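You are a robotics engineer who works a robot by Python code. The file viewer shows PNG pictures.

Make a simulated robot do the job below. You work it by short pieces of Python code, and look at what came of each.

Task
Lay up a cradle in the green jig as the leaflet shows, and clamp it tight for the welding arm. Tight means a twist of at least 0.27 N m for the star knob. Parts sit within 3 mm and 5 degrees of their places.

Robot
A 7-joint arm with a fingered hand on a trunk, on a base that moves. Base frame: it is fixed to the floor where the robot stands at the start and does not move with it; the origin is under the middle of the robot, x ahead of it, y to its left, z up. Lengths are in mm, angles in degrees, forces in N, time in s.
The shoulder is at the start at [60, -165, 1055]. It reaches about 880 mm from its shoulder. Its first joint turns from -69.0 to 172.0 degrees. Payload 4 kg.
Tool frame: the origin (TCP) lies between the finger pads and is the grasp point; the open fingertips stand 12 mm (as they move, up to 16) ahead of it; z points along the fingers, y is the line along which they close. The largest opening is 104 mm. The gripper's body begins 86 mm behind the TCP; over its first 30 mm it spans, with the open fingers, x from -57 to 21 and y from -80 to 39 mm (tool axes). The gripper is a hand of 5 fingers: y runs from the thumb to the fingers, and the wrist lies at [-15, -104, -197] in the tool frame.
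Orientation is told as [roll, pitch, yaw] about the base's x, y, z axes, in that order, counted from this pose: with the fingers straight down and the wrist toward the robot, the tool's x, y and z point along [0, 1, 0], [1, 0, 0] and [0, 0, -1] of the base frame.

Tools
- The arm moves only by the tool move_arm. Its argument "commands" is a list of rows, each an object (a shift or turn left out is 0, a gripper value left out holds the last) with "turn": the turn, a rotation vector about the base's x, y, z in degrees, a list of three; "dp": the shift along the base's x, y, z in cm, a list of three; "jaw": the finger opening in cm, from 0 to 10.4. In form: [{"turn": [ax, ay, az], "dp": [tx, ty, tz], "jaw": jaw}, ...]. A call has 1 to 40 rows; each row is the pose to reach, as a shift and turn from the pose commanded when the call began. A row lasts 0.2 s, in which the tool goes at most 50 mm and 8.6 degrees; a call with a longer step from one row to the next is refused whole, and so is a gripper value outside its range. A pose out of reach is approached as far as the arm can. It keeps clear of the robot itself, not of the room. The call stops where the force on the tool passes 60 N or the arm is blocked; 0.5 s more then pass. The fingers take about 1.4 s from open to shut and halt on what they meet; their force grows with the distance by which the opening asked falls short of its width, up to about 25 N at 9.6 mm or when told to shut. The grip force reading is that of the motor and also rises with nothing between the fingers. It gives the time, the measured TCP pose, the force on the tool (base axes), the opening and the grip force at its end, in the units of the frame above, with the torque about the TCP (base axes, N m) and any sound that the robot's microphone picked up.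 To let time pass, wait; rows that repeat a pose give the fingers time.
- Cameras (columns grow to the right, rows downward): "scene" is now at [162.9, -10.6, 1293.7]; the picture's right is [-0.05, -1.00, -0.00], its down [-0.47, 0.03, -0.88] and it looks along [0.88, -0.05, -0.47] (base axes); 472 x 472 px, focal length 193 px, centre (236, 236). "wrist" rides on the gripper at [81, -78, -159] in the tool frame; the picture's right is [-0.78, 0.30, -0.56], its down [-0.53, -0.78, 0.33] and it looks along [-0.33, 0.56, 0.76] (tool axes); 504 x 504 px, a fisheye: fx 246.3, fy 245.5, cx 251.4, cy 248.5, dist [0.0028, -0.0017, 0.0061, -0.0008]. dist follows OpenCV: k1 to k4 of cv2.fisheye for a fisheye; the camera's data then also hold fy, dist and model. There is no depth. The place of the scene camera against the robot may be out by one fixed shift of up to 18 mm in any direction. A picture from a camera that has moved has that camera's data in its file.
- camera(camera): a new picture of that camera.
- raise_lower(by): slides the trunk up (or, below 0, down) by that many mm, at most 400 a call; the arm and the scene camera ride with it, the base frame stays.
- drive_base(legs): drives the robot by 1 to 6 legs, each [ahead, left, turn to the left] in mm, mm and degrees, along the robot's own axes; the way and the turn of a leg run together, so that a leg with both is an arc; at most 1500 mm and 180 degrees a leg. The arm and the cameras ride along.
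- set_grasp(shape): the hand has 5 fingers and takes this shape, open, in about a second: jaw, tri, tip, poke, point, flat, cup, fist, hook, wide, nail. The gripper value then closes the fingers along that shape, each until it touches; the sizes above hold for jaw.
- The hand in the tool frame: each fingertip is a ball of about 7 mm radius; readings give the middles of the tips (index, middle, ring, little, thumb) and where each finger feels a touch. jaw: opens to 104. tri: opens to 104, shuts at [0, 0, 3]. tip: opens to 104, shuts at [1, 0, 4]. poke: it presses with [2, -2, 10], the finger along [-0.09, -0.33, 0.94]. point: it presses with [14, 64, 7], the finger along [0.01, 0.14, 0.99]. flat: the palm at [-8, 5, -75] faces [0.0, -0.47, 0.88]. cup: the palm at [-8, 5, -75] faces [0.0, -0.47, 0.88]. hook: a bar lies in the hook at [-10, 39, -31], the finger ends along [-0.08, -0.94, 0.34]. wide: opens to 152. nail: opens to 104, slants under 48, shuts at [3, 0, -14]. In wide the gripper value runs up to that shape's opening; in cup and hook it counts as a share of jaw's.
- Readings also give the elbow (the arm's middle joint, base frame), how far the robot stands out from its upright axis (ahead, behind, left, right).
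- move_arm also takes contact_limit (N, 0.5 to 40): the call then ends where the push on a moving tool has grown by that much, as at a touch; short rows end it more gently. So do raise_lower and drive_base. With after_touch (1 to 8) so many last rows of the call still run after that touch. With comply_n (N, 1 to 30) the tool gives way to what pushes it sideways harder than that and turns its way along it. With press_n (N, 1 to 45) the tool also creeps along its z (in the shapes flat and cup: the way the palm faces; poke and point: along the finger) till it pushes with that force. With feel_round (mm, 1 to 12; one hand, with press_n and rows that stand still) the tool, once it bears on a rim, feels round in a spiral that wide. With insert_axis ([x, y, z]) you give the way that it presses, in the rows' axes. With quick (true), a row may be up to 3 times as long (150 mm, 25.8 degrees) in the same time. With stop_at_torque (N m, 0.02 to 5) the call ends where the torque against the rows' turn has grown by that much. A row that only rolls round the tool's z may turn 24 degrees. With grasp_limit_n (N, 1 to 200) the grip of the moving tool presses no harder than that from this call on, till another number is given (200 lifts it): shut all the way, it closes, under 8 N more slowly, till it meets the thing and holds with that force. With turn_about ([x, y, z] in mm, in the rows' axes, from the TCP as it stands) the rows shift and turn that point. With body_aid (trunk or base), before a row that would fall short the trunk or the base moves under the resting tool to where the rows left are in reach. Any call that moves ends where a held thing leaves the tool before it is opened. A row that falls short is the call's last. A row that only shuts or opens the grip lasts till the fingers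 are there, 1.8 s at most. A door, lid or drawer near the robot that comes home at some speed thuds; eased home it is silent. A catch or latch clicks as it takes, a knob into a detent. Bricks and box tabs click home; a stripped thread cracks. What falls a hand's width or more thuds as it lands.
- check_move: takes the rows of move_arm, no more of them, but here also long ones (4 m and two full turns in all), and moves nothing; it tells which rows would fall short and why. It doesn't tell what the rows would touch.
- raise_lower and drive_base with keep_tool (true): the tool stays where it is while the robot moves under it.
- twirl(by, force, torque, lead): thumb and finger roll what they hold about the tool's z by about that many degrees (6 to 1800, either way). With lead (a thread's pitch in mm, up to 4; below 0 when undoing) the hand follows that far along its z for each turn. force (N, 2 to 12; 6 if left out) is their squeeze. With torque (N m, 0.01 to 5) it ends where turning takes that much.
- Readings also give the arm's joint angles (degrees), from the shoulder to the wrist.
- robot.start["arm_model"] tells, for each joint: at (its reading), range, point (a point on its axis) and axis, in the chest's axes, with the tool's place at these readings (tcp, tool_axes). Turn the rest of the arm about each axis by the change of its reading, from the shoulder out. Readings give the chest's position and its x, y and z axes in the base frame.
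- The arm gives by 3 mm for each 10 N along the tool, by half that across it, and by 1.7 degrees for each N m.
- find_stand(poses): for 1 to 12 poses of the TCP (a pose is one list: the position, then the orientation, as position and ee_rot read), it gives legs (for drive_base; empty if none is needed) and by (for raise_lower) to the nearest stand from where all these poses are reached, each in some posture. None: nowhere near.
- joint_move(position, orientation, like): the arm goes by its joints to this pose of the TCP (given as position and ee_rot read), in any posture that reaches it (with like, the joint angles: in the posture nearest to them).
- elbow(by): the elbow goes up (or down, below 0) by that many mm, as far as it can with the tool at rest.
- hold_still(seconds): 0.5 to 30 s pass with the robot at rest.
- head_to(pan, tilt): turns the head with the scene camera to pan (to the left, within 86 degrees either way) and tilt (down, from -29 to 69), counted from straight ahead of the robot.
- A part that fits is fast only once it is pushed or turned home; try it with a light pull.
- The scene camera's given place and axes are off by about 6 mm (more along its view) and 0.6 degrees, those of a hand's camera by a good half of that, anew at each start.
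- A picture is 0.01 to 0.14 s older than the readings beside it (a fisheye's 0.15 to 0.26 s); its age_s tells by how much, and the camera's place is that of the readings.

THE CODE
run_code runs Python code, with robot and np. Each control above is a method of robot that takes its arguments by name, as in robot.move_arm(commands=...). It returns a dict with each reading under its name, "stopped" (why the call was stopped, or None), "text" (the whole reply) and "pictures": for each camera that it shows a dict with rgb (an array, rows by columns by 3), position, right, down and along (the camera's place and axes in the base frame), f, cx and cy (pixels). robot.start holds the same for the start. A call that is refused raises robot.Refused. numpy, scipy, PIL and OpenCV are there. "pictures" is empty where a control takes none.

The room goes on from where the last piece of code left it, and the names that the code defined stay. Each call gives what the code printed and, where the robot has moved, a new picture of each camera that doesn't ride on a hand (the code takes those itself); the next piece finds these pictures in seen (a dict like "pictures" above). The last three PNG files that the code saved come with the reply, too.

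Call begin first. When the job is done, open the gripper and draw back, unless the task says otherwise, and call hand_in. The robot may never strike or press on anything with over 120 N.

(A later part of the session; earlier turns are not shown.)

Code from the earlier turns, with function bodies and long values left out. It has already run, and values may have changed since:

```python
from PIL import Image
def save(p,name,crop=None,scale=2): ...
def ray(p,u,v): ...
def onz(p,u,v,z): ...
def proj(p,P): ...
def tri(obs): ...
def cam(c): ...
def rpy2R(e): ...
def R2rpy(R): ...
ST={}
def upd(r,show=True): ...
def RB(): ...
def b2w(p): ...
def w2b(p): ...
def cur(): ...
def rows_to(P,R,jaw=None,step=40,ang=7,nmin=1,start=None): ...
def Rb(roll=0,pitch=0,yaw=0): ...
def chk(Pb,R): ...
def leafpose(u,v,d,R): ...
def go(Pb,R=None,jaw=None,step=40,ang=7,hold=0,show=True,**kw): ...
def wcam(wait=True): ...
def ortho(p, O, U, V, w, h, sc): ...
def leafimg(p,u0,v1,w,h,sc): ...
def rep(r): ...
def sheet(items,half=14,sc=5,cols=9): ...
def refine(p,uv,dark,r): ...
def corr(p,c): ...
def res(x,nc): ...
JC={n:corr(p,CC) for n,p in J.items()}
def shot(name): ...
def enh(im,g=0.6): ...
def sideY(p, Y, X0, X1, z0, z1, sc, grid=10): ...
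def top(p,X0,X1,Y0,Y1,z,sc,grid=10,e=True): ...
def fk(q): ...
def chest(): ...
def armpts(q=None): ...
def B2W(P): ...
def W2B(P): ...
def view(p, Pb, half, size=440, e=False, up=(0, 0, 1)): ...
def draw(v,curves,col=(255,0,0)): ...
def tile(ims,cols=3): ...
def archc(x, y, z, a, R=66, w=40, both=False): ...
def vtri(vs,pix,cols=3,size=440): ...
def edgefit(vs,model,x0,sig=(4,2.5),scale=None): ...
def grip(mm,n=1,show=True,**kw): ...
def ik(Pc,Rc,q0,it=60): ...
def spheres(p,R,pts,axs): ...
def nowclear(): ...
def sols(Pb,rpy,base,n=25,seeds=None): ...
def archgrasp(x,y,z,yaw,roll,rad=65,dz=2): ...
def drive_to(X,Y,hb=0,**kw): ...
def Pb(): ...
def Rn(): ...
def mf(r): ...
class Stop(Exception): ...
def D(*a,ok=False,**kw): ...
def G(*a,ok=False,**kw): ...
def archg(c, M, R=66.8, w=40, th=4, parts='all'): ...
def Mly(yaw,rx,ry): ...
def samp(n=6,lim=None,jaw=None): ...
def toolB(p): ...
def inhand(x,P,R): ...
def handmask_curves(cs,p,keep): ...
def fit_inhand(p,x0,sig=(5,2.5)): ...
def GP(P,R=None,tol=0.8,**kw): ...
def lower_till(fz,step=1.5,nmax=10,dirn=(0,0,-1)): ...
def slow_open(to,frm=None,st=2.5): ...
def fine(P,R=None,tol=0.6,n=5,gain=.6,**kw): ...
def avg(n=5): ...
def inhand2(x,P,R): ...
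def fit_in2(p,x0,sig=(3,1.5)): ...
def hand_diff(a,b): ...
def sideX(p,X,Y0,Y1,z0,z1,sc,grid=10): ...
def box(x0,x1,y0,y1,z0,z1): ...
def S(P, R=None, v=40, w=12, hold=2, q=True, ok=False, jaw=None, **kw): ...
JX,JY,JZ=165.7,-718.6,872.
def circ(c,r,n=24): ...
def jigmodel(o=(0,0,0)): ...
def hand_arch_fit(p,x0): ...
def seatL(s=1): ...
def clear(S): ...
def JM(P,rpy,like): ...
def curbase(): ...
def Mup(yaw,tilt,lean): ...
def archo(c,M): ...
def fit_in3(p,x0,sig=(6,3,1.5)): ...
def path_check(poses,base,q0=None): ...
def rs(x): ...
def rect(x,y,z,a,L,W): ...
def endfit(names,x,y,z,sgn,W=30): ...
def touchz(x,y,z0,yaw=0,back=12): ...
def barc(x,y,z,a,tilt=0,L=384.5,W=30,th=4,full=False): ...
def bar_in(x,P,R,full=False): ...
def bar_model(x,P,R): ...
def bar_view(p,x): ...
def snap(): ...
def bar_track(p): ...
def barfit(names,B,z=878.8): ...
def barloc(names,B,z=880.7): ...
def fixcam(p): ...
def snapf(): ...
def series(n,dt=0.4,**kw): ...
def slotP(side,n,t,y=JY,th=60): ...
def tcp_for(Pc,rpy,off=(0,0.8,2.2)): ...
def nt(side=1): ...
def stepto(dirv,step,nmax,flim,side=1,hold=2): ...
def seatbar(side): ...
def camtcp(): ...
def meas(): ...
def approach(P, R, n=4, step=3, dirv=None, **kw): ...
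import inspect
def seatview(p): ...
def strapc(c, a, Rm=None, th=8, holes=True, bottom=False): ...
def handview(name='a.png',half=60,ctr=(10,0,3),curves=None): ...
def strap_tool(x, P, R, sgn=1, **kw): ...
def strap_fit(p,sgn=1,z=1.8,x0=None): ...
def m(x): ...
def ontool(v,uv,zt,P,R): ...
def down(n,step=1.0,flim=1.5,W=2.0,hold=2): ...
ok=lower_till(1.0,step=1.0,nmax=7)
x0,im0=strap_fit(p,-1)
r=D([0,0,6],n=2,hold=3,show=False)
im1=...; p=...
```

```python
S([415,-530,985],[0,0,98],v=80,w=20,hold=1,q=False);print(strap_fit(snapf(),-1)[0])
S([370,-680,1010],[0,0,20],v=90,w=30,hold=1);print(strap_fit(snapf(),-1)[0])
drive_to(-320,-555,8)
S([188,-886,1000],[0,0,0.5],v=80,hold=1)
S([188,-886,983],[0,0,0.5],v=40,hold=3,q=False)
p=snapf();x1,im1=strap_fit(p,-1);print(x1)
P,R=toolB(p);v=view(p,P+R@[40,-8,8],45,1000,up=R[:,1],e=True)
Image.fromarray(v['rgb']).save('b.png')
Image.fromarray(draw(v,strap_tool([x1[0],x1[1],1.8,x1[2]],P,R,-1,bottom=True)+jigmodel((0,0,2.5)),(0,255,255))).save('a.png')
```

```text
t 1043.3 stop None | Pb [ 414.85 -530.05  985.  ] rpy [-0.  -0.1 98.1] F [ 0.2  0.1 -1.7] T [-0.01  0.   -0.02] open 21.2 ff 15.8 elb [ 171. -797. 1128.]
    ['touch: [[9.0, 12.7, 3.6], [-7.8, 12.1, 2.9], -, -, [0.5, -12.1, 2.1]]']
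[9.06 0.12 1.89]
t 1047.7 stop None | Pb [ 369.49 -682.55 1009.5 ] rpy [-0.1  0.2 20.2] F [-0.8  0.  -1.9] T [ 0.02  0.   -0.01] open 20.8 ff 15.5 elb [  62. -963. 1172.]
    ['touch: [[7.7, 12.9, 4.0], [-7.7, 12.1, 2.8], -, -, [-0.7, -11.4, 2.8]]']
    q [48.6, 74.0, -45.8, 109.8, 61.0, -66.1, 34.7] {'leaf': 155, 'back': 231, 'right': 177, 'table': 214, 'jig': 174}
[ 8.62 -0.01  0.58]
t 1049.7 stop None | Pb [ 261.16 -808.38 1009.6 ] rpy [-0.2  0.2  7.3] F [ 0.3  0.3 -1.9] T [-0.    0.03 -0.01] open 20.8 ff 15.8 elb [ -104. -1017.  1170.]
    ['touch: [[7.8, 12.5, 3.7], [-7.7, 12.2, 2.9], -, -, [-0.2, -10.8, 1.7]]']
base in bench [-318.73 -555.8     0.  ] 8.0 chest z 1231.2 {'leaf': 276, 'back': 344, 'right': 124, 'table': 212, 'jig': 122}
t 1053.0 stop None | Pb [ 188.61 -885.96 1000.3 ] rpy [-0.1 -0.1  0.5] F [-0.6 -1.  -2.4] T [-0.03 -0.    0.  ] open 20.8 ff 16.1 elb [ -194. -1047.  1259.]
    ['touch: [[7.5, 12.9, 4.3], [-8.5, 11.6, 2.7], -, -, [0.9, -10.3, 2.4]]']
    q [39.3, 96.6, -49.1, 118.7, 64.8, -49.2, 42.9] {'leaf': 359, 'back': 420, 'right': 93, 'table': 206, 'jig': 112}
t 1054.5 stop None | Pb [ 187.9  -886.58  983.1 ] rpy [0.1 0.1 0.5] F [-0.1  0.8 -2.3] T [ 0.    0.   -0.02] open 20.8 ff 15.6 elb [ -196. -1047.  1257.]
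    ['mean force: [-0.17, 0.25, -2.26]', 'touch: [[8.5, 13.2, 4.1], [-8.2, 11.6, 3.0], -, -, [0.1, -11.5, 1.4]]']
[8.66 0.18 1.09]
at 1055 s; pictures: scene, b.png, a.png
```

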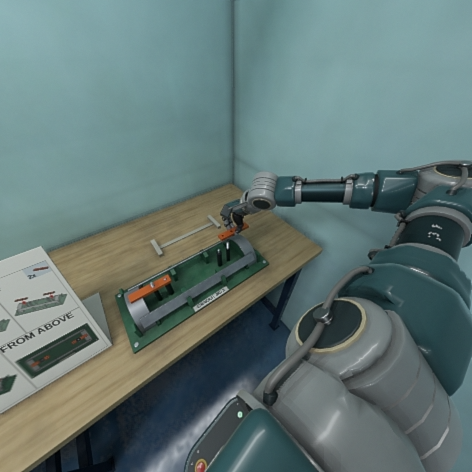

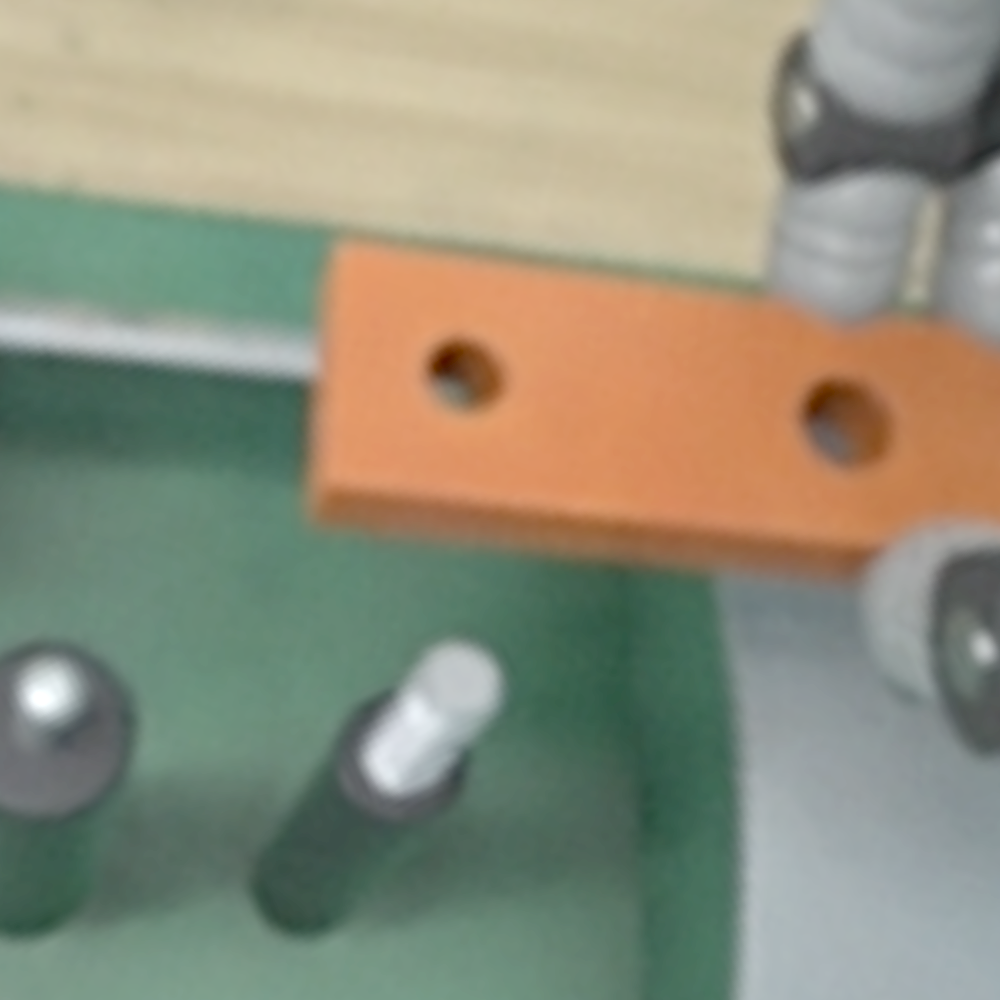

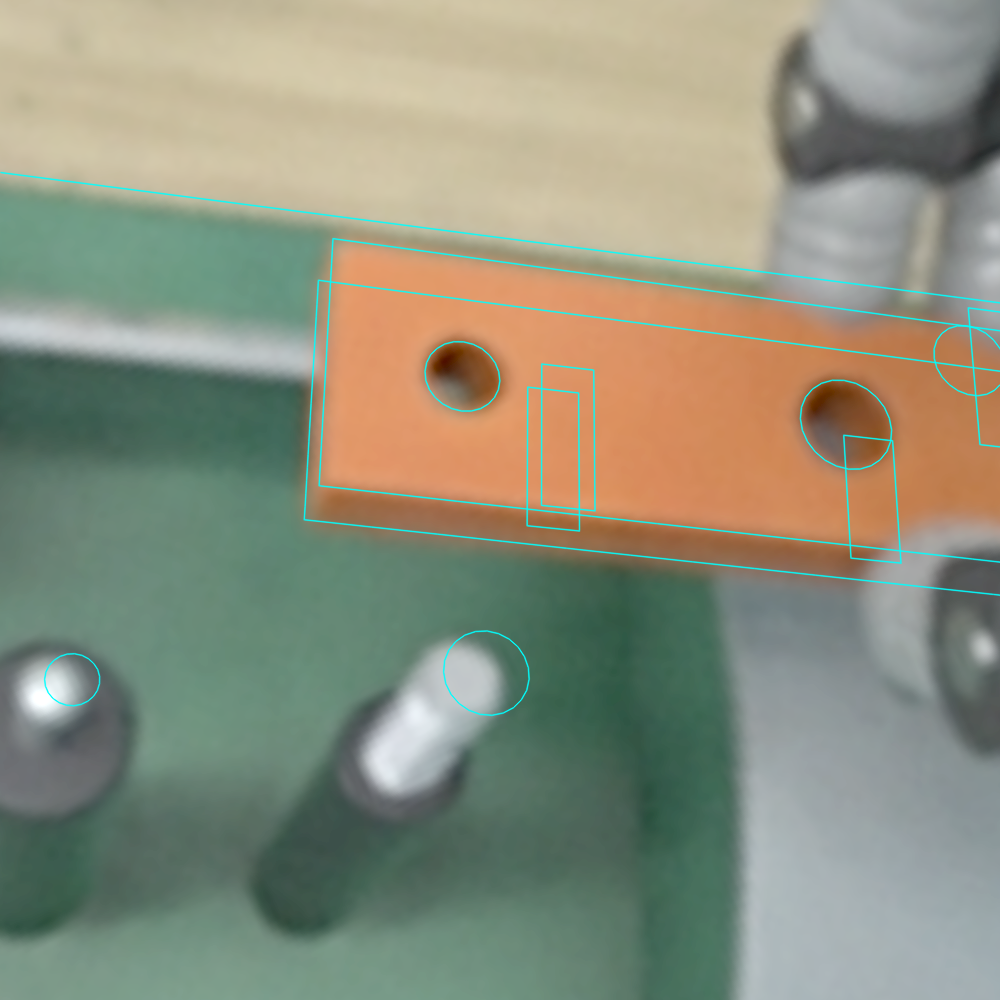

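```python
st_t=ontool(v,(460,684),15.3,P,R);h_t=ontool(v,(846,424),1.0,P,R);h2_t=ontool(v,(464,376),1.0,P,R);pin_t=ontool(v,(53,688),28.5,P,R);print(st_t,h_t,h2_t,pin_t,ontool(v,(402,765),41.5,P,R),ontool(v,(48,730),41.5,P,R))
a1=np.degrees(np.arctan2(*(pin_t-st_t)[1::-1]));a2=np.degrees(np.arctan2(*(h2_t-h_t)[1::-1]));print(a1,a2)
d=R@(st_t-h_t);d[2]=0;print(d)
D(d,[0,0,float(np.clip(a2-a1,-1.5,1.5))],n=6,hold=3)
print(down(12))
p=handview(half=45,ctr=(20,0,3));print(strap_fit(p,-1)[0])
```

```text
[ 41.86 -23.26  15.3 ] [ 8.99 -0.23  1.  ] [44.96  0.46  1.  ] [ 77.33 -22.31  28.5 ] [ 41.86 -23.87  41.5 ] [ 77.16 -22.66  41.5 ]
1.527617549833138 1.10739249707732
[-23.34  32.69   0.  ]
t 1056.4 stop None | Pb [ 165.09 -853.46  983.3 ] rpy [ 0.1  0.1 -0.1] F [-0.2 -0.4 -1.7] T [0.02 0.03 0.  ] open 21.3 ff 16.5 elb [ -196. -1049.  1257.]
    ['mean force: [0.05, 0.3, -2.07]', 'touch: [[8.2, 14.0, 3.9], [-9.6, 12.0, 2.4], -, -, [0.9, -11.8, 2.3]]']
   [ 164.6 -853.3  983.1] [-0.1 -0.1  0.2] 21.3 15.8
   [ 164.1 -854.1  980.8] [-0.3 -0.3 -0.3] 21.3 16.6
   [ 165.  -854.6  979.4] [0.  0.2 0.1] 21.2 15.9
   [ 165.  -854.6  979.5] [ 0.1 -0.6  0.3] 21.2 15.8
   [ 163.6 -852.7  978.1] [-0.2 -0.2  0.1] 21.2 15.8
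   [ 164.8 -854.5  976.1] [-0.4  0.4 -0.3] 21.2 15.8
   [ 164.8 -854.5  976.2] [ 0.4 -0.  -0.2] 21.2 15.7
   [ 164.3 -854.5  976. ] [-0.1 -0.1  0.1] 21.2 15.9
   [ 165.4 -853.   974.1] [0.3 0.2 0.3] 21.2 16.1
   [ 164.9 -853.   973.7] [-0.1  0.1  0.1] 21.2 16.2
   [ 164.2 -853.8  971.7] [ 0.2  0.3 -0.1] 21.2 15.5
   [ 163.9 -853.3  969.7] [-0.   0.2  0.3] 21.2 16.5
False
[8.59 0.42 1.08]
at 1065 s; pictures: scene, a.png
```

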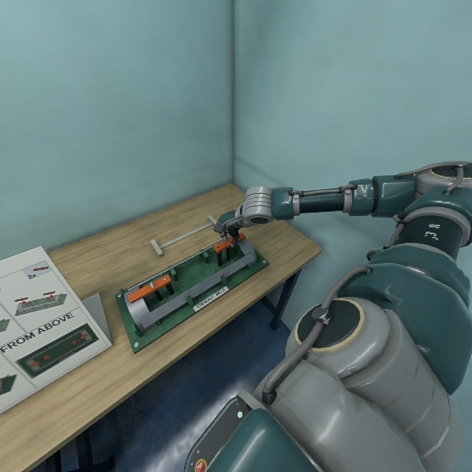

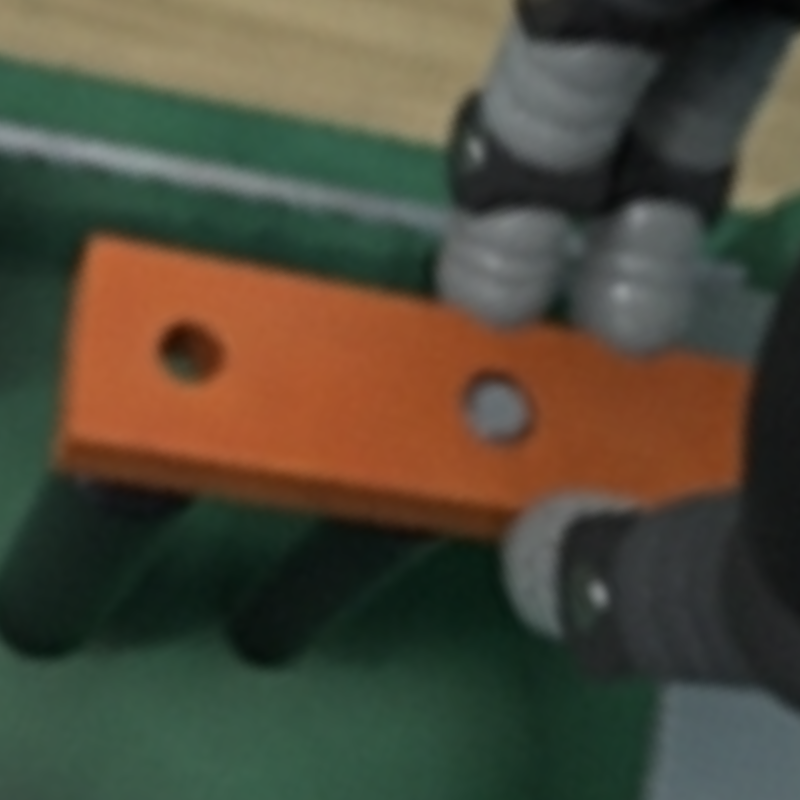

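```python
print(down(16,1.4,2.5))
p=handview(half=45,ctr=(20,0,3));print(strap_fit(p,-1)[0],ST['touch'])
```

```text
[ 163.9 -853.3  969.7] [ 0.3 -0.3 -0.3] 21.2 15.9
   [ 164.1 -854.6  967.9] [ 0.8 -0.3  0.1] 21.2 16.3
   [ 164.1 -854.4  966. ] [-0.4 -0.2 -0.3] 21.2 16.2
   [ 164.3 -853.5  965.7] [ 0.2 -0.2  0.2] 21.2 15.6
   [ 163.9 -853.5  965.4] [ 0.3 -0.2  0. ] 21.2 16.3
   [ 162.8 -853.6  962.1] [ 0.4 -1.4  0.8] 21.3 16.0
   [ 164.9 -853.6  962.3] [-0.3 -0.8  0.6] 21.3 15.6
   [ 165.  -854.   960.4] [ 0.3 -0.1  0.2] 21.3 16.0
   [ 163.7 -853.9  957.2] [-0.1 -0.3 -0.2] 21.3 16.7
   [ 164.5 -853.4  956.8] [ 0.4 -0.  -0.2] 21.3 16.5
   [ 163.7 -852.3  955.9] [ 0.2 -0.3 -0.3] 21.3 15.6
   [ 163.5 -852.8  953.2] [ 0.5 -0.7  0.4] 21.3 16.2
   [ 165.  -853.5  953.1] [ 0.1 -0.7  0.6] 20.6 13.9
   [ 165.  -853.3  952.3] [ 0.8 -1.2  2.3] 20.7 15.5
   [ 165.1 -853.5  952.1] [-0.3 -0.3  5.7] 20.9 15.0
True
[8.89 0.53 0.51] [[7.6, 13.4, 4.3], [-8.0, 12.4, 3.6], None, None, [0.1, -11.1, 1.5]]
at 1076 s; pictures: scene, a.png
```

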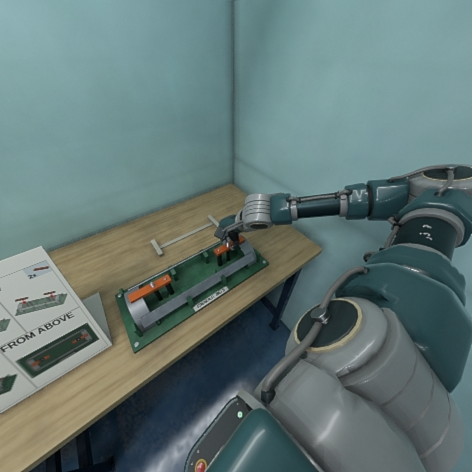

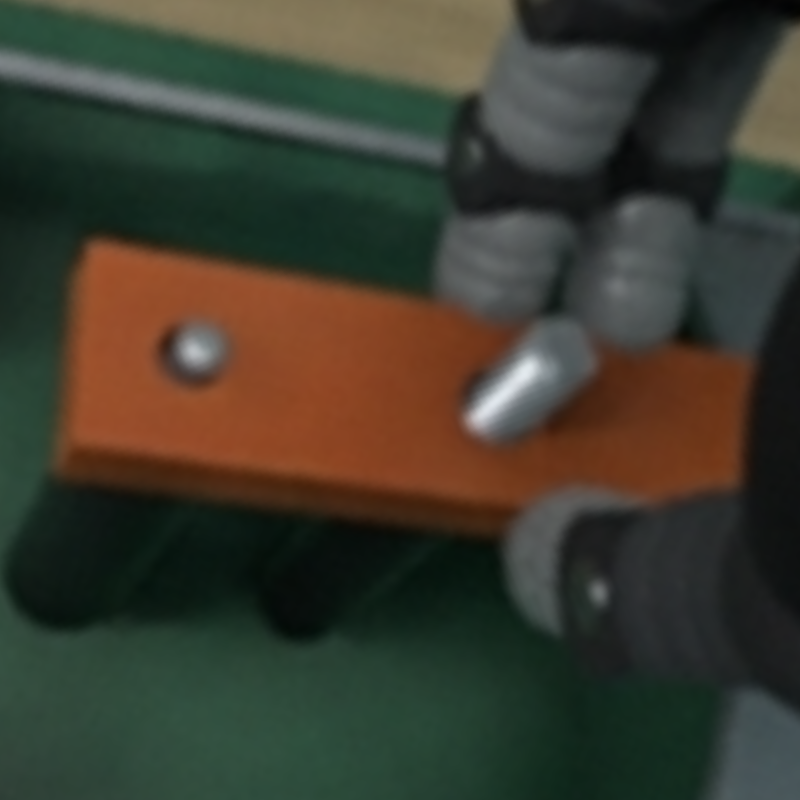

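```python
D([0,0,.7],n=1,hold=1,show=False)
for j in(19,24,29,34,40):
    r=grip(j,2,show=False);print(j,r['opening'],r['finger_force'],mf(r).round(1))
D([0,0,35],n=4,hold=2)
S([225,-905,1005],[0,-5,0],v=50)
p=shot('sR');save(p,'b.png')
Image.fromarray(draw(view(p,[JX,JY-128,950],80,900,e=True,up=(1,0,0)),strapc([JX,JY-128.8,951],-90,th=10),(0,255,255))).save('a.png')
```

```text
19 21.6 6.3 [ 0.2 -0.3 -0.3]
24 24.8 0.0 [ 0.5 -0.2 -0.4]
29 29.7 0.0 [-0.4 -0.3  0.1]
34 35.4 0.1 [-0.1  0.2 -0.1]
40 40.3 0.1 [-0.  -0.1 -0.2]
t 1083.0 stop None | Pb [ 163.59 -854.26  984.6 ] rpy [ 0.   0.1 -0.1] F [ 0.9 -0.2  0.3] T [ 0.01 -0.03 -0.03] open 40.3 ff 0.0 elb [ -195. -1046.  1262.]
    ['mean force: [-0.22, -0.08, 0.19]']
t 1086.1 stop None | Pb [ 224.96 -903.87 1007.6 ] rpy [ 0.1 -4.8  0.1] F [-0.1 -0.5  0.1] T [0.02 0.02 0.02] open 40.3 ff 0.1 elb [ -186. -1048.  1250.]
    ['mean force: [0.43, 0.17, 0.49]']
    q [38.5, 94.1, -47.5, 113.0, 63.3, -45.3, 40.6] {'leaf': 366, 'back': 392, 'right': 94, 'table': 207, 'jig': 120}
at 1087 s; pictures: scene, b.png, a.png
```

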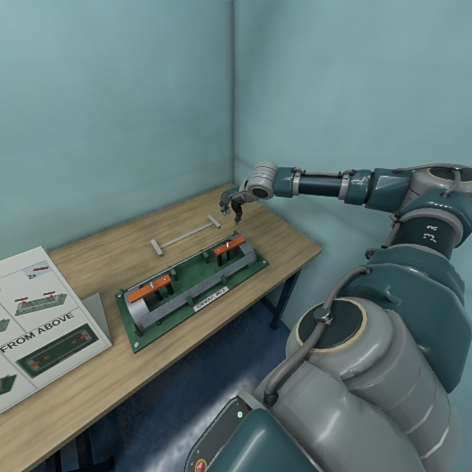

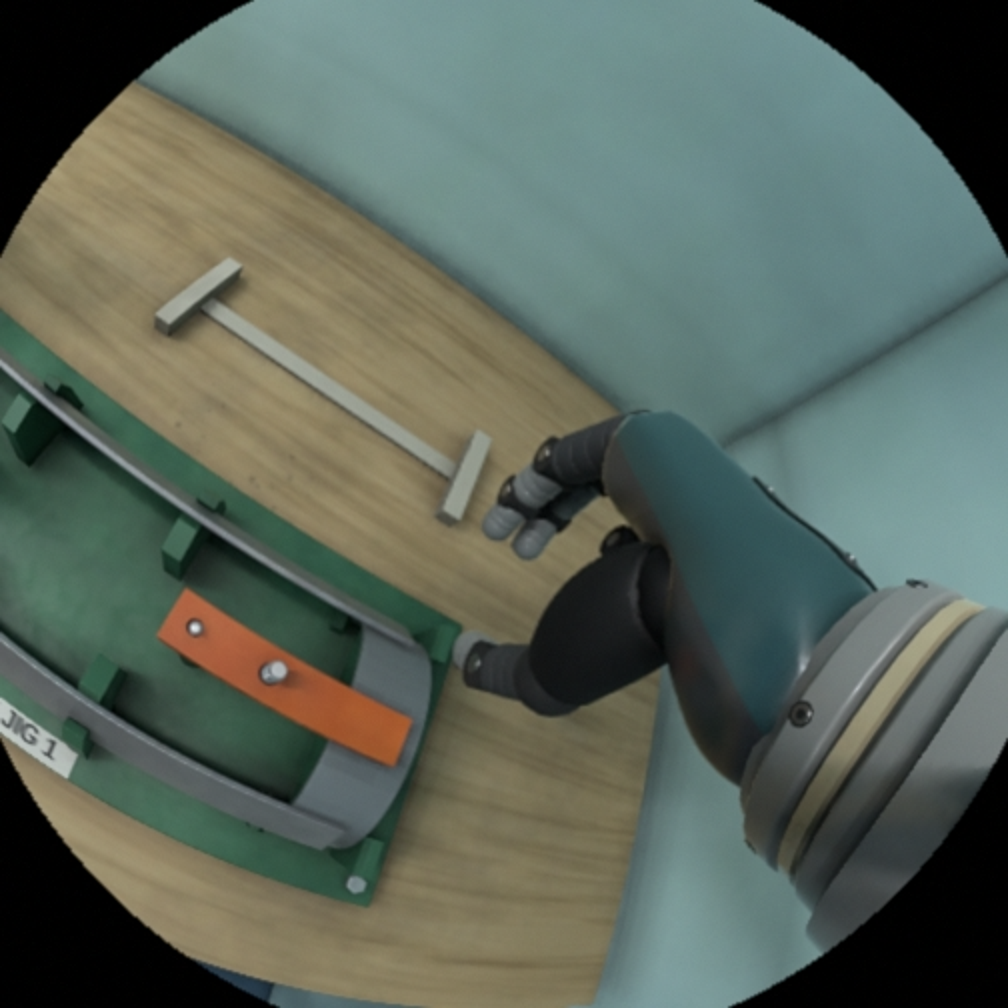

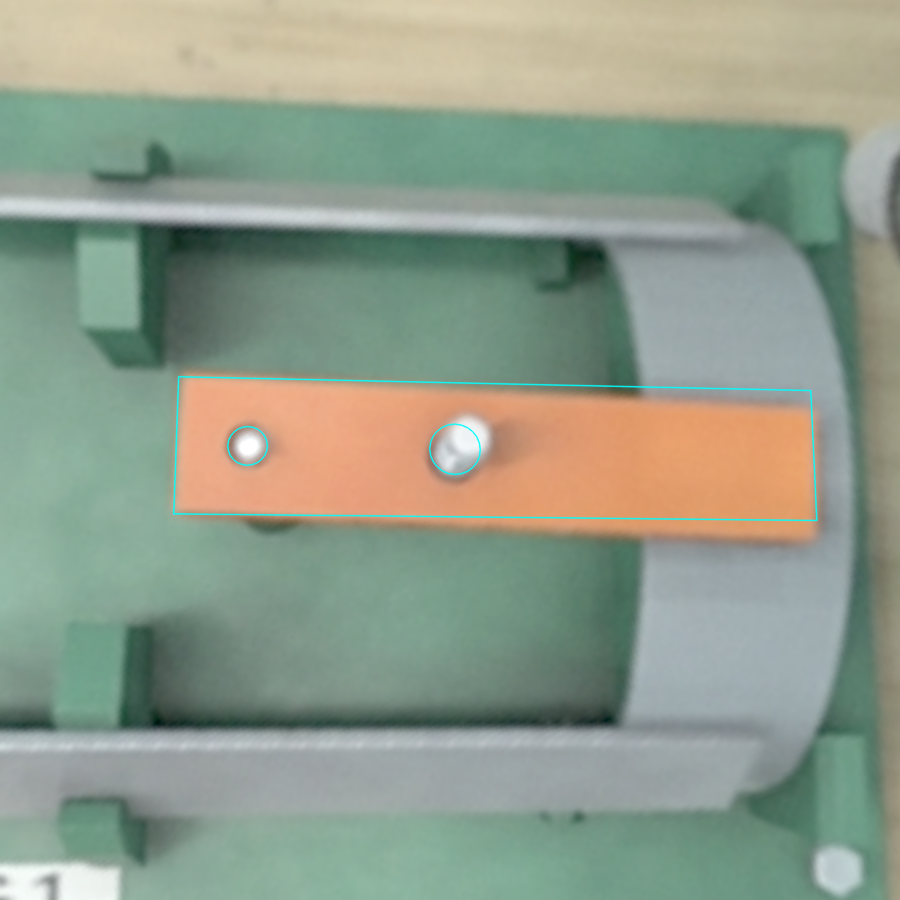

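```python
zc=curbase()[3]
for base in [(-470,-300,35,zc),(-520,-250,25,zc),(-520,-150,15,zc)]:
    print(base);path_check([([40,-300,1060],[0,0,30]),([40,-100,1000],[0,0,25]),([52,-54,950],[0,0,20]),([52,-54,880],[0,0,20]),([52,-54,880],[0,0,0]),([52,-54,880],[0,0,45])],base)
print(list(JC.keys()))
ims=[view(JC[k],[52,-54,875],60,400,e=True)['rgb'] for k in ['a3','h1','V1']]+[view(JC[k],[520,-220,875],60,400,e=True)['rgb'] for k in ['a3','h1','V1']]
Image.fromarray(tile(ims,3)).save('a.png')
```

```text
(-470, -300, 35, 1232.8)
[40, -300, 1060] [0, 0, 30] True [ 43.  94. -39. 135.  66. -67.  54.] [-130. -674. 1252.] {'leaf': 200, 'back': 555, 'right': 468, 'table': 263, 'jig': 277}
[40, -100, 1000] [0, 0, 25] True [ 50.  41. -47. 119.  34. -99.  61.] [ -33. -453. 1073.] {'leaf': 174, 'back': 557, 'right': 689, 'table': 156, 'jig': 161}
[52, -54, 950] [0, 0, 20] True [ 49.  33. -53. 108.  25. -96.  65.] [ -41. -410. 1051.] {'leaf': 142, 'back': 548, 'right': 732, 'table': 134, 'jig': 167}
[52, -54, 880] [0, 0, 20] True [ 43.  33. -56. 104.  19. -87.  67.] [ -58. -420. 1028.] {'leaf': 109, 'back': 548, 'right': 722, 'table': 83, 'jig': 161}
[52, -54, 880] [0, 0, 0] True [  43.   26.  -55.  100.   13. -101.   82.] [ -68. -383. 1015.] {'leaf': 115, 'back': 555, 'right': 744, 'table': 83, 'jig': 180}
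[52, -54, 880] [0, 0, 45] True [ 45.  41. -58. 104.  33. -69.  45.] [ -46. -456. 1052.] {'leaf': 97, 'back': 534, 'right': 686, 'table': 83, 'jig': 154}
(-520, -250, 25, 1232.8)
[40, -300, 1060] [0, 0, 30] True [ 46.  78. -37. 122.  67. -72.  36.] [-194. -640. 1188.] {'leaf': 200, 'back': 555, 'right': 502, 'table': 263, 'jig': 277}
[40, -100, 1000] [0, 0, 25] True [ 54.  38. -51. 110.  37. -90.  52.] [-103. -453. 1084.] {'leaf': 174, 'back': 557, 'right': 689, 'table': 203, 'jig': 217}
[52, -54, 950] [0, 0, 20] True [ 53.  30. -55. 100.  29. -88.  57.] [-106. -406. 1062.] {'leaf': 142, 'back': 548, 'right': 736, 'table': 153, 'jig': 221}
[52, -54, 880] [0, 0, 20] True [ 48.  29. -58.  96.  23. -79.  58.] [-123. -411. 1037.] {'leaf': 109, 'back': 548, 'right': 731, 'table': 83, 'jig': 220}
[52, -54, 880] [0, 0, 0] True [ 47.  23. -57.  93.  15. -93.  74.] [-128. -377. 1026.] {'leaf': 115, 'back': 555, 'right': 765, 'table': 83, 'jig': 234}
[52, -54, 880] [0, 0, 45] True [ 51.  36. -61.  95.  40. -63.  33.] [-114. -442. 1059.] {'leaf': 97, 'back': 534, 'right': 700, 'table': 83, 'jig': 215}
(-520, -150, 15, 1232.8)
[40, -300, 1060] [0, 0, 30] True [ 47.  77. -37. 116.  74. -68.  20.] [-262. -588. 1185.] {'leaf': 200, 'back': 555, 'right': 554, 'table': 263, 'jig': 277}
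[40, -100, 1000] [0, 0, 25] True [ 54.  42. -51. 113.  43. -85.  45.] [-152. -442. 1090.] {'leaf': 174, 'back': 557, 'right': 700, 'table': 203, 'jig': 262}
[52, -54, 950] [0, 0, 20] True [ 52.  33. -56. 105.  33. -84.  51.] [-145. -396. 1064.] {'leaf': 142, 'back': 548, 'right': 746, 'table': 153, 'jig': 256}
[52, -54, 880] [0, 0, 20] True [ 46.  33. -59. 101.  27. -75.  52.] [-163. -398. 1038.] {'leaf': 109, 'back': 548, 'right': 744, 'table': 83, 'jig': 260}
[52, -54, 880] [0, 0, 0] True [ 46.  27. -58. 100.  18. -89.  69.] [-163. -366. 1024.] {'leaf': 115, 'back': 555, 'right': 776, 'table': 83, 'jig': 267}
[52, -54, 880] [0, 0, 45] True [ 51.  38. -63.  98.  46. -60.  25.] [-156. -424. 1066.] {'leaf': 97, 'back': 534, 'right': 718, 'table': 83, 'jig': 254}
['j1', 'j2', 'j3', 'j4', 'j5', 'j6', 'j7', 'j8', 'j9', 'j10', 'j11', 'V1', 'hjaw', 'htri', 'htip', 'a1', 'a2', 'a3', 'a4', 'a5', 'a6', 'b1', 'b2', 'b3', 'b4', 'b5', 'b6', 'b7', 'b8', 'b9', 'c1', 'c2', 'c3', 'c4', 'c5', 'c6', 'c7', 'c8', 'c9', 'c10', 'c11', 'd1', 'd2', 'e1', 'e2', 'e3', 'e4', 'e5', 'f0', 'f1', 'f2', 'f3', 'f4', 'f5', 'f6', 'f7', 'g1', 'g2', 'h1', 'h2', 'h3', 'h4', 'i2', 'i3', 'i4', 'i5', 'i6', 'i7', 'i8', 'i9', 'k1', 'k2', 'k3', 'k4', 'k5', 'k6', 'k7', 'l1', 'l2', 'l3', 'l4', 'l5', 'l6', 'm1', 'm2', 'n1', 'n2', 'n3', 'n4', 'o1', 'o2', 'p0', 'p1', 'p2', 'p3', 'q1', 'q2', 'q3', 'r1', 'r2', 'r3', 'r4', 's1', 't1', 't2', 't3', 'nb1', 'nb2', 'eL', 'eR', 's2a', 's2b', 'sL', 's1a', 's1b', 'sR']
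at 1087 s; pictures: a.png
```

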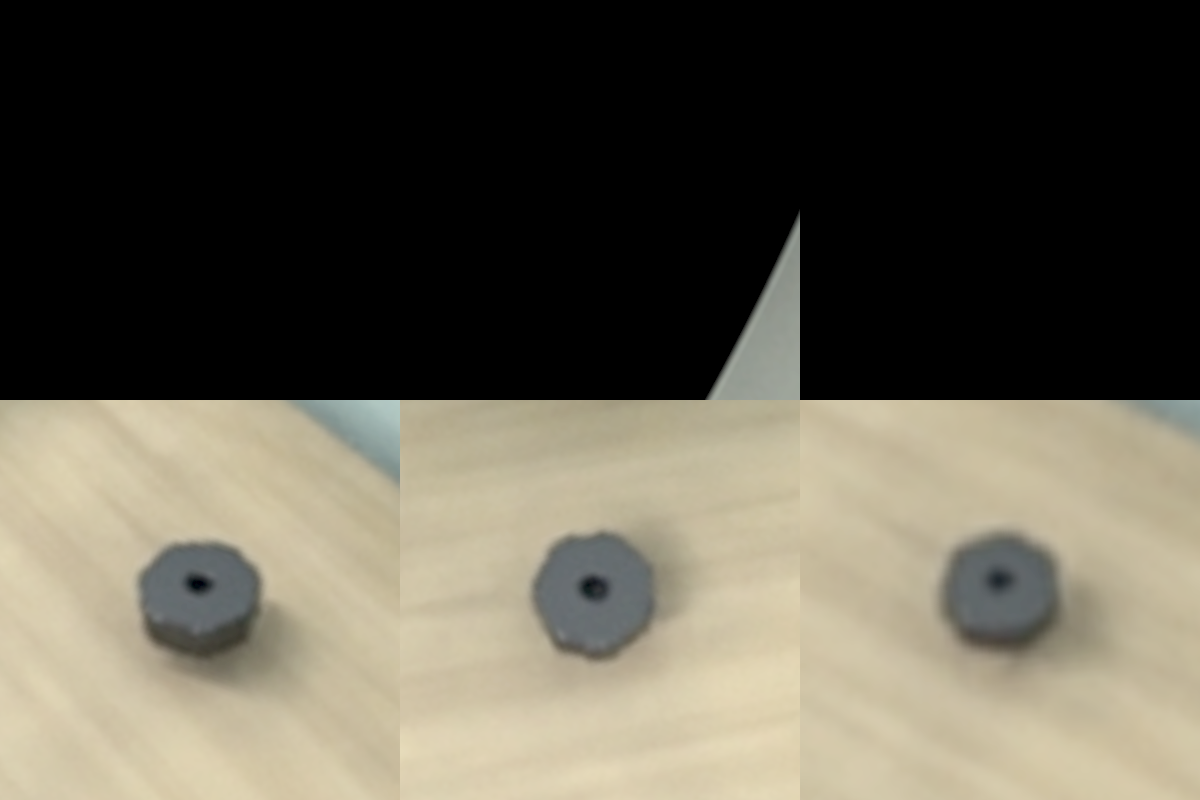

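```python
S([170,-740,1080],[0,0,8],v=90,w=20,hold=1)
drive_to(-520,-250,25)
S([30,-120,1010],[0,0,20],v=90,w=20,jaw=60)
p=shot('kA1');save(p,'a.png')
Image.fromarray(view(p,[52,-54,875],50,600,e=True)['rgb']).save('b.png')
```

```text
t 1090.4 stop None | Pb [ 171.24 -740.63 1078.2 ] rpy [ 0.1 -0.5  7.9] F [0.2 0.1 0.4] T [0.01 0.02 0.01] open 40.3 ff 0.1 elb [ -107. -1022.  1185.]
    q [50.9, 75.5, -37.7, 131.3, 63.4, -82.3, 49.4] {'leaf': 288, 'back': 436, 'right': 120, 'table': 281, 'jig': 196}
t 1093.9 stop None | Pb [   0.99 -283.06 1079.  ] rpy [ 0.1 -0.5 25.3] F [ 0.7 -0.   0. ] T [ 0.06  0.01 -0.01] open 40.3 ff 0.0 elb [-182. -634. 1183.]
base in bench [-520.3 -252.3    0. ] 25.0 chest z 1232.1 {'leaf': 247, 'back': 598, 'right': 508, 'table': 282, 'jig': 317}
t 1098.3 stop None | Pb [  31.21 -119.55 1011.1 ] rpy [ 0.1  0.1 20.3] F [ 0.2 -0.6  0.6] T [ 0.02  0.   -0.01] open 57.8 ff 0.1 elb [ -97. -467. 1097.]
    ['mean force: [0.37, 0.2, -0.22]']
    q [56.7, 41.1, -53.1, 114.8, 38.1, -94.4, 59.3] {'leaf': 191, 'back': 571, 'right': 676, 'table': 215, 'jig': 219}
at 1099 s; pictures: scene, a.png, b.png
```

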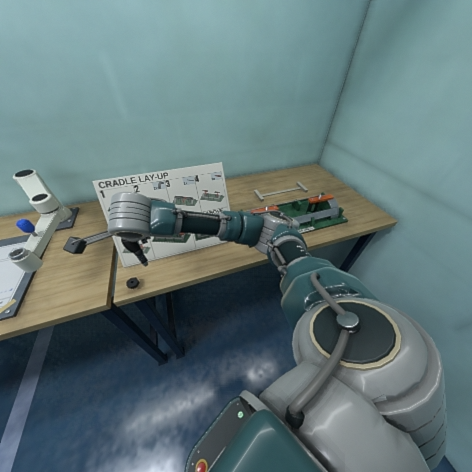

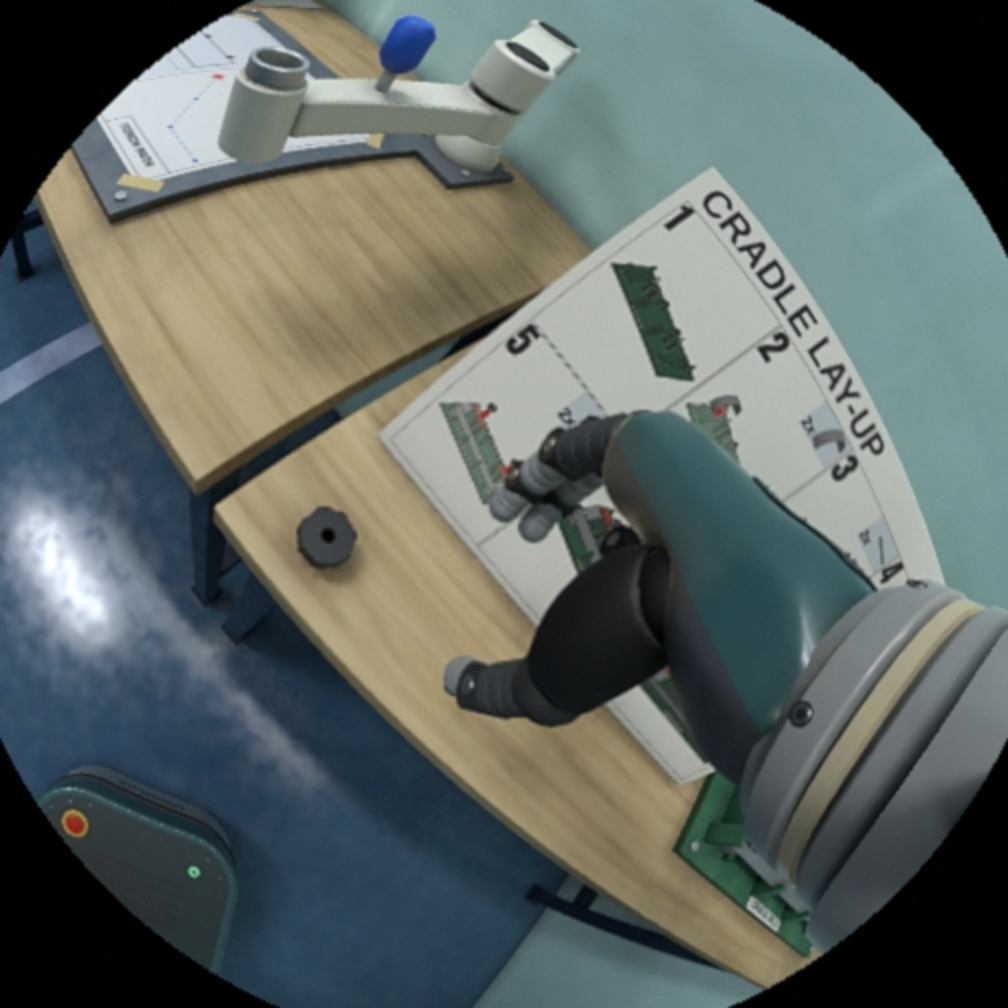

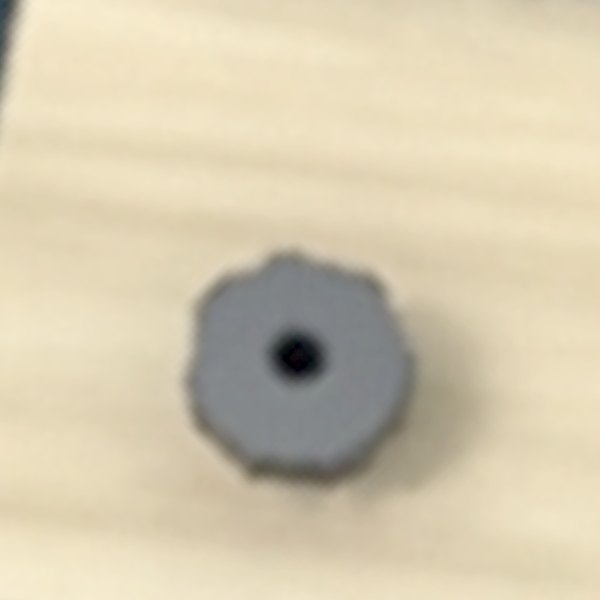

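```python
S([55,-95,925],[0,0,10],v=60,w=15,jaw=60)
pa=shot('kA2')
S([0,-110,960],[0,-30,10],v=60,w=20,q=False)
S([-5,-110,915],[0,-55,10],v=60,w=20)
pb=shot('kA3')
Image.fromarray(np.hstack([view(q,[46,-52,875],35,600,e=True)['rgb'] for q in(pa,pb)])).save('a.png')
```

```text
t 1101.7 stop None | Pb [ 54.56 -96.88 924.9 ] rpy [ 0.2 -0.2 10. ] F [-0.7  0.7  0.2] T [0.01 0.01 0.01] open 57.8 ff 0.1 elb [-108. -439. 1062.]
    ['mean force: [0.18, 0.08, -0.13]']
    q [51.5, 34.9, -58.7, 104.2, 25.8, -90.1, 68.5] {'leaf': 135, 'back': 552, 'right': 706, 'table': 131, 'jig': 212}
t 1105.2 stop None | Pb [  -2.08 -109.06  960.4 ] rpy [  0.  -29.9   9.6] F [-0.4  0.2 -0.4] T [ 0.01 -0.   -0.01] open 57.8 ff 0.0 elb [-132. -468. 1039.]
    ['mean force: [0.2, -0.56, 0.37]']
t 1107.7 stop None | Pb [  -3.25 -110.16  916.4 ] rpy [ -0.1 -54.8  10. ] F [-0.4 -0.7 -0.1] T [-0.01 -0.01 -0.01] open 57.8 ff 0.1 elb [-161. -470. 1007.]
    ['mean force: [-0.16, 0.25, 0.3]']
    q [36.6, 36.8, -85.1, 112.9, -51.6, -93.7, 98.1] {'leaf': 210, 'back': 679, 'right': 673, 'table': 999, 'jig': 228}
at 1108 s; pictures: scene, a.png
```

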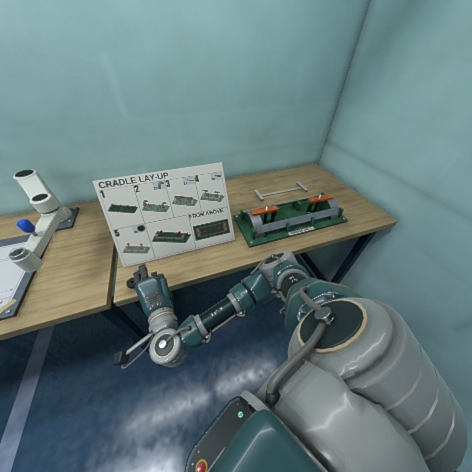

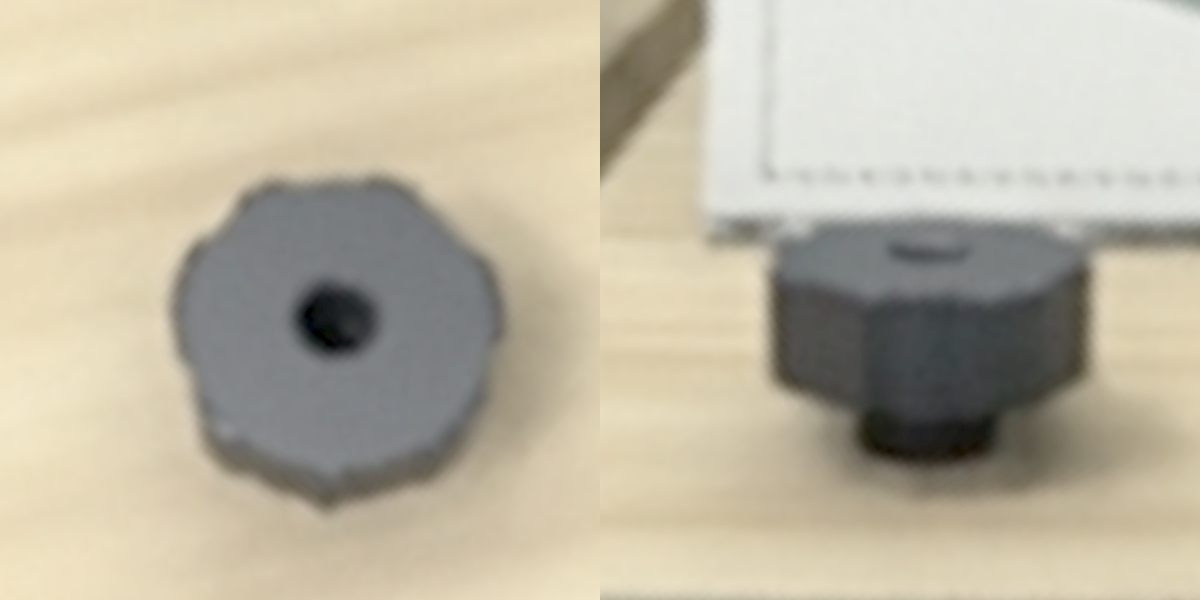

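```python
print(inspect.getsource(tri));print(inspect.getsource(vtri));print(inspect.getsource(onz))
va,vb=[view(q,[46,-52,875],35,600,e=True) for q in(pa,pb)]
v0=view(JC['kA1'],[52,-54,875],50,600)
print(vtri([(va,(336,318)),(vb,(330,250)),(v0,(297,355))]))
save(pb,'a.png')
```

```text
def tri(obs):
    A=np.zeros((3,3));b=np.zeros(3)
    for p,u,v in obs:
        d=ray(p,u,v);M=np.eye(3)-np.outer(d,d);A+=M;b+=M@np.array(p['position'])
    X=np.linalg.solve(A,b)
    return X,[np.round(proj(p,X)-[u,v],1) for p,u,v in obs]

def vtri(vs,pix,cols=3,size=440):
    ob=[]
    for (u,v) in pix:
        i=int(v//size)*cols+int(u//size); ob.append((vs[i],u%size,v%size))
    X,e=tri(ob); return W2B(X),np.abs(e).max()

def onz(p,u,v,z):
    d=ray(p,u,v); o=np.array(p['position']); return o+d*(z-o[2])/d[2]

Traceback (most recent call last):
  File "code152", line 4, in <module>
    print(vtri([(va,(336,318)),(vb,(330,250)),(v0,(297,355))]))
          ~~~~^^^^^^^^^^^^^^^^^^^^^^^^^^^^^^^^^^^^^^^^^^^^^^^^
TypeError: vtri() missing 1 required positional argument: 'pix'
at 1108 s; pictures: none, as the robot has not moved
```

```python
X,e=tri([(va,336,318),(vb,330,250),(v0,297,355)]);K1=W2B(X);print(K1,e)
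def knobc(c,a=0,Rm=np.eye(3),Rr=19,Rb=17.3,th=14,hub=8,H=22):
    t=np.linspace(0,2*np.pi,40);c=np.array(c,float)
    ring=lambda r,h:np.array([c+Rm@np.array([r*np.cos(u),r*np.sin(u),h]) for u in t])
    out=[ring(4.3,0),ring(Rb,0),ring(Rb,-th),ring(hub,-H)]
    for k in range(7):
        u=np.radians(a+k*360/7);out.append(np.array([c+Rm@np.array([Rr*np.cos(u),Rr*np.sin(u),h]) for h in(0,-th)]))
    return out
Image.fromarray(np.hstack([draw(v,knobc(K1,-25),(255,0,0)) for v in(va,vb)])).save('b.png')
Image.fromarray(top(pa,20,75,-80,-25,K1[2],12,grid=5)).save('c.png')
save(pb,'a.png')
```

```text
[ 39.48 -55.18 882.59] [array([5.5, 1.1]), array([-4.3,  0.8]), array([-0.3, -2.1])]
at 1108 s; pictures: b.png, c.png, a.png
```

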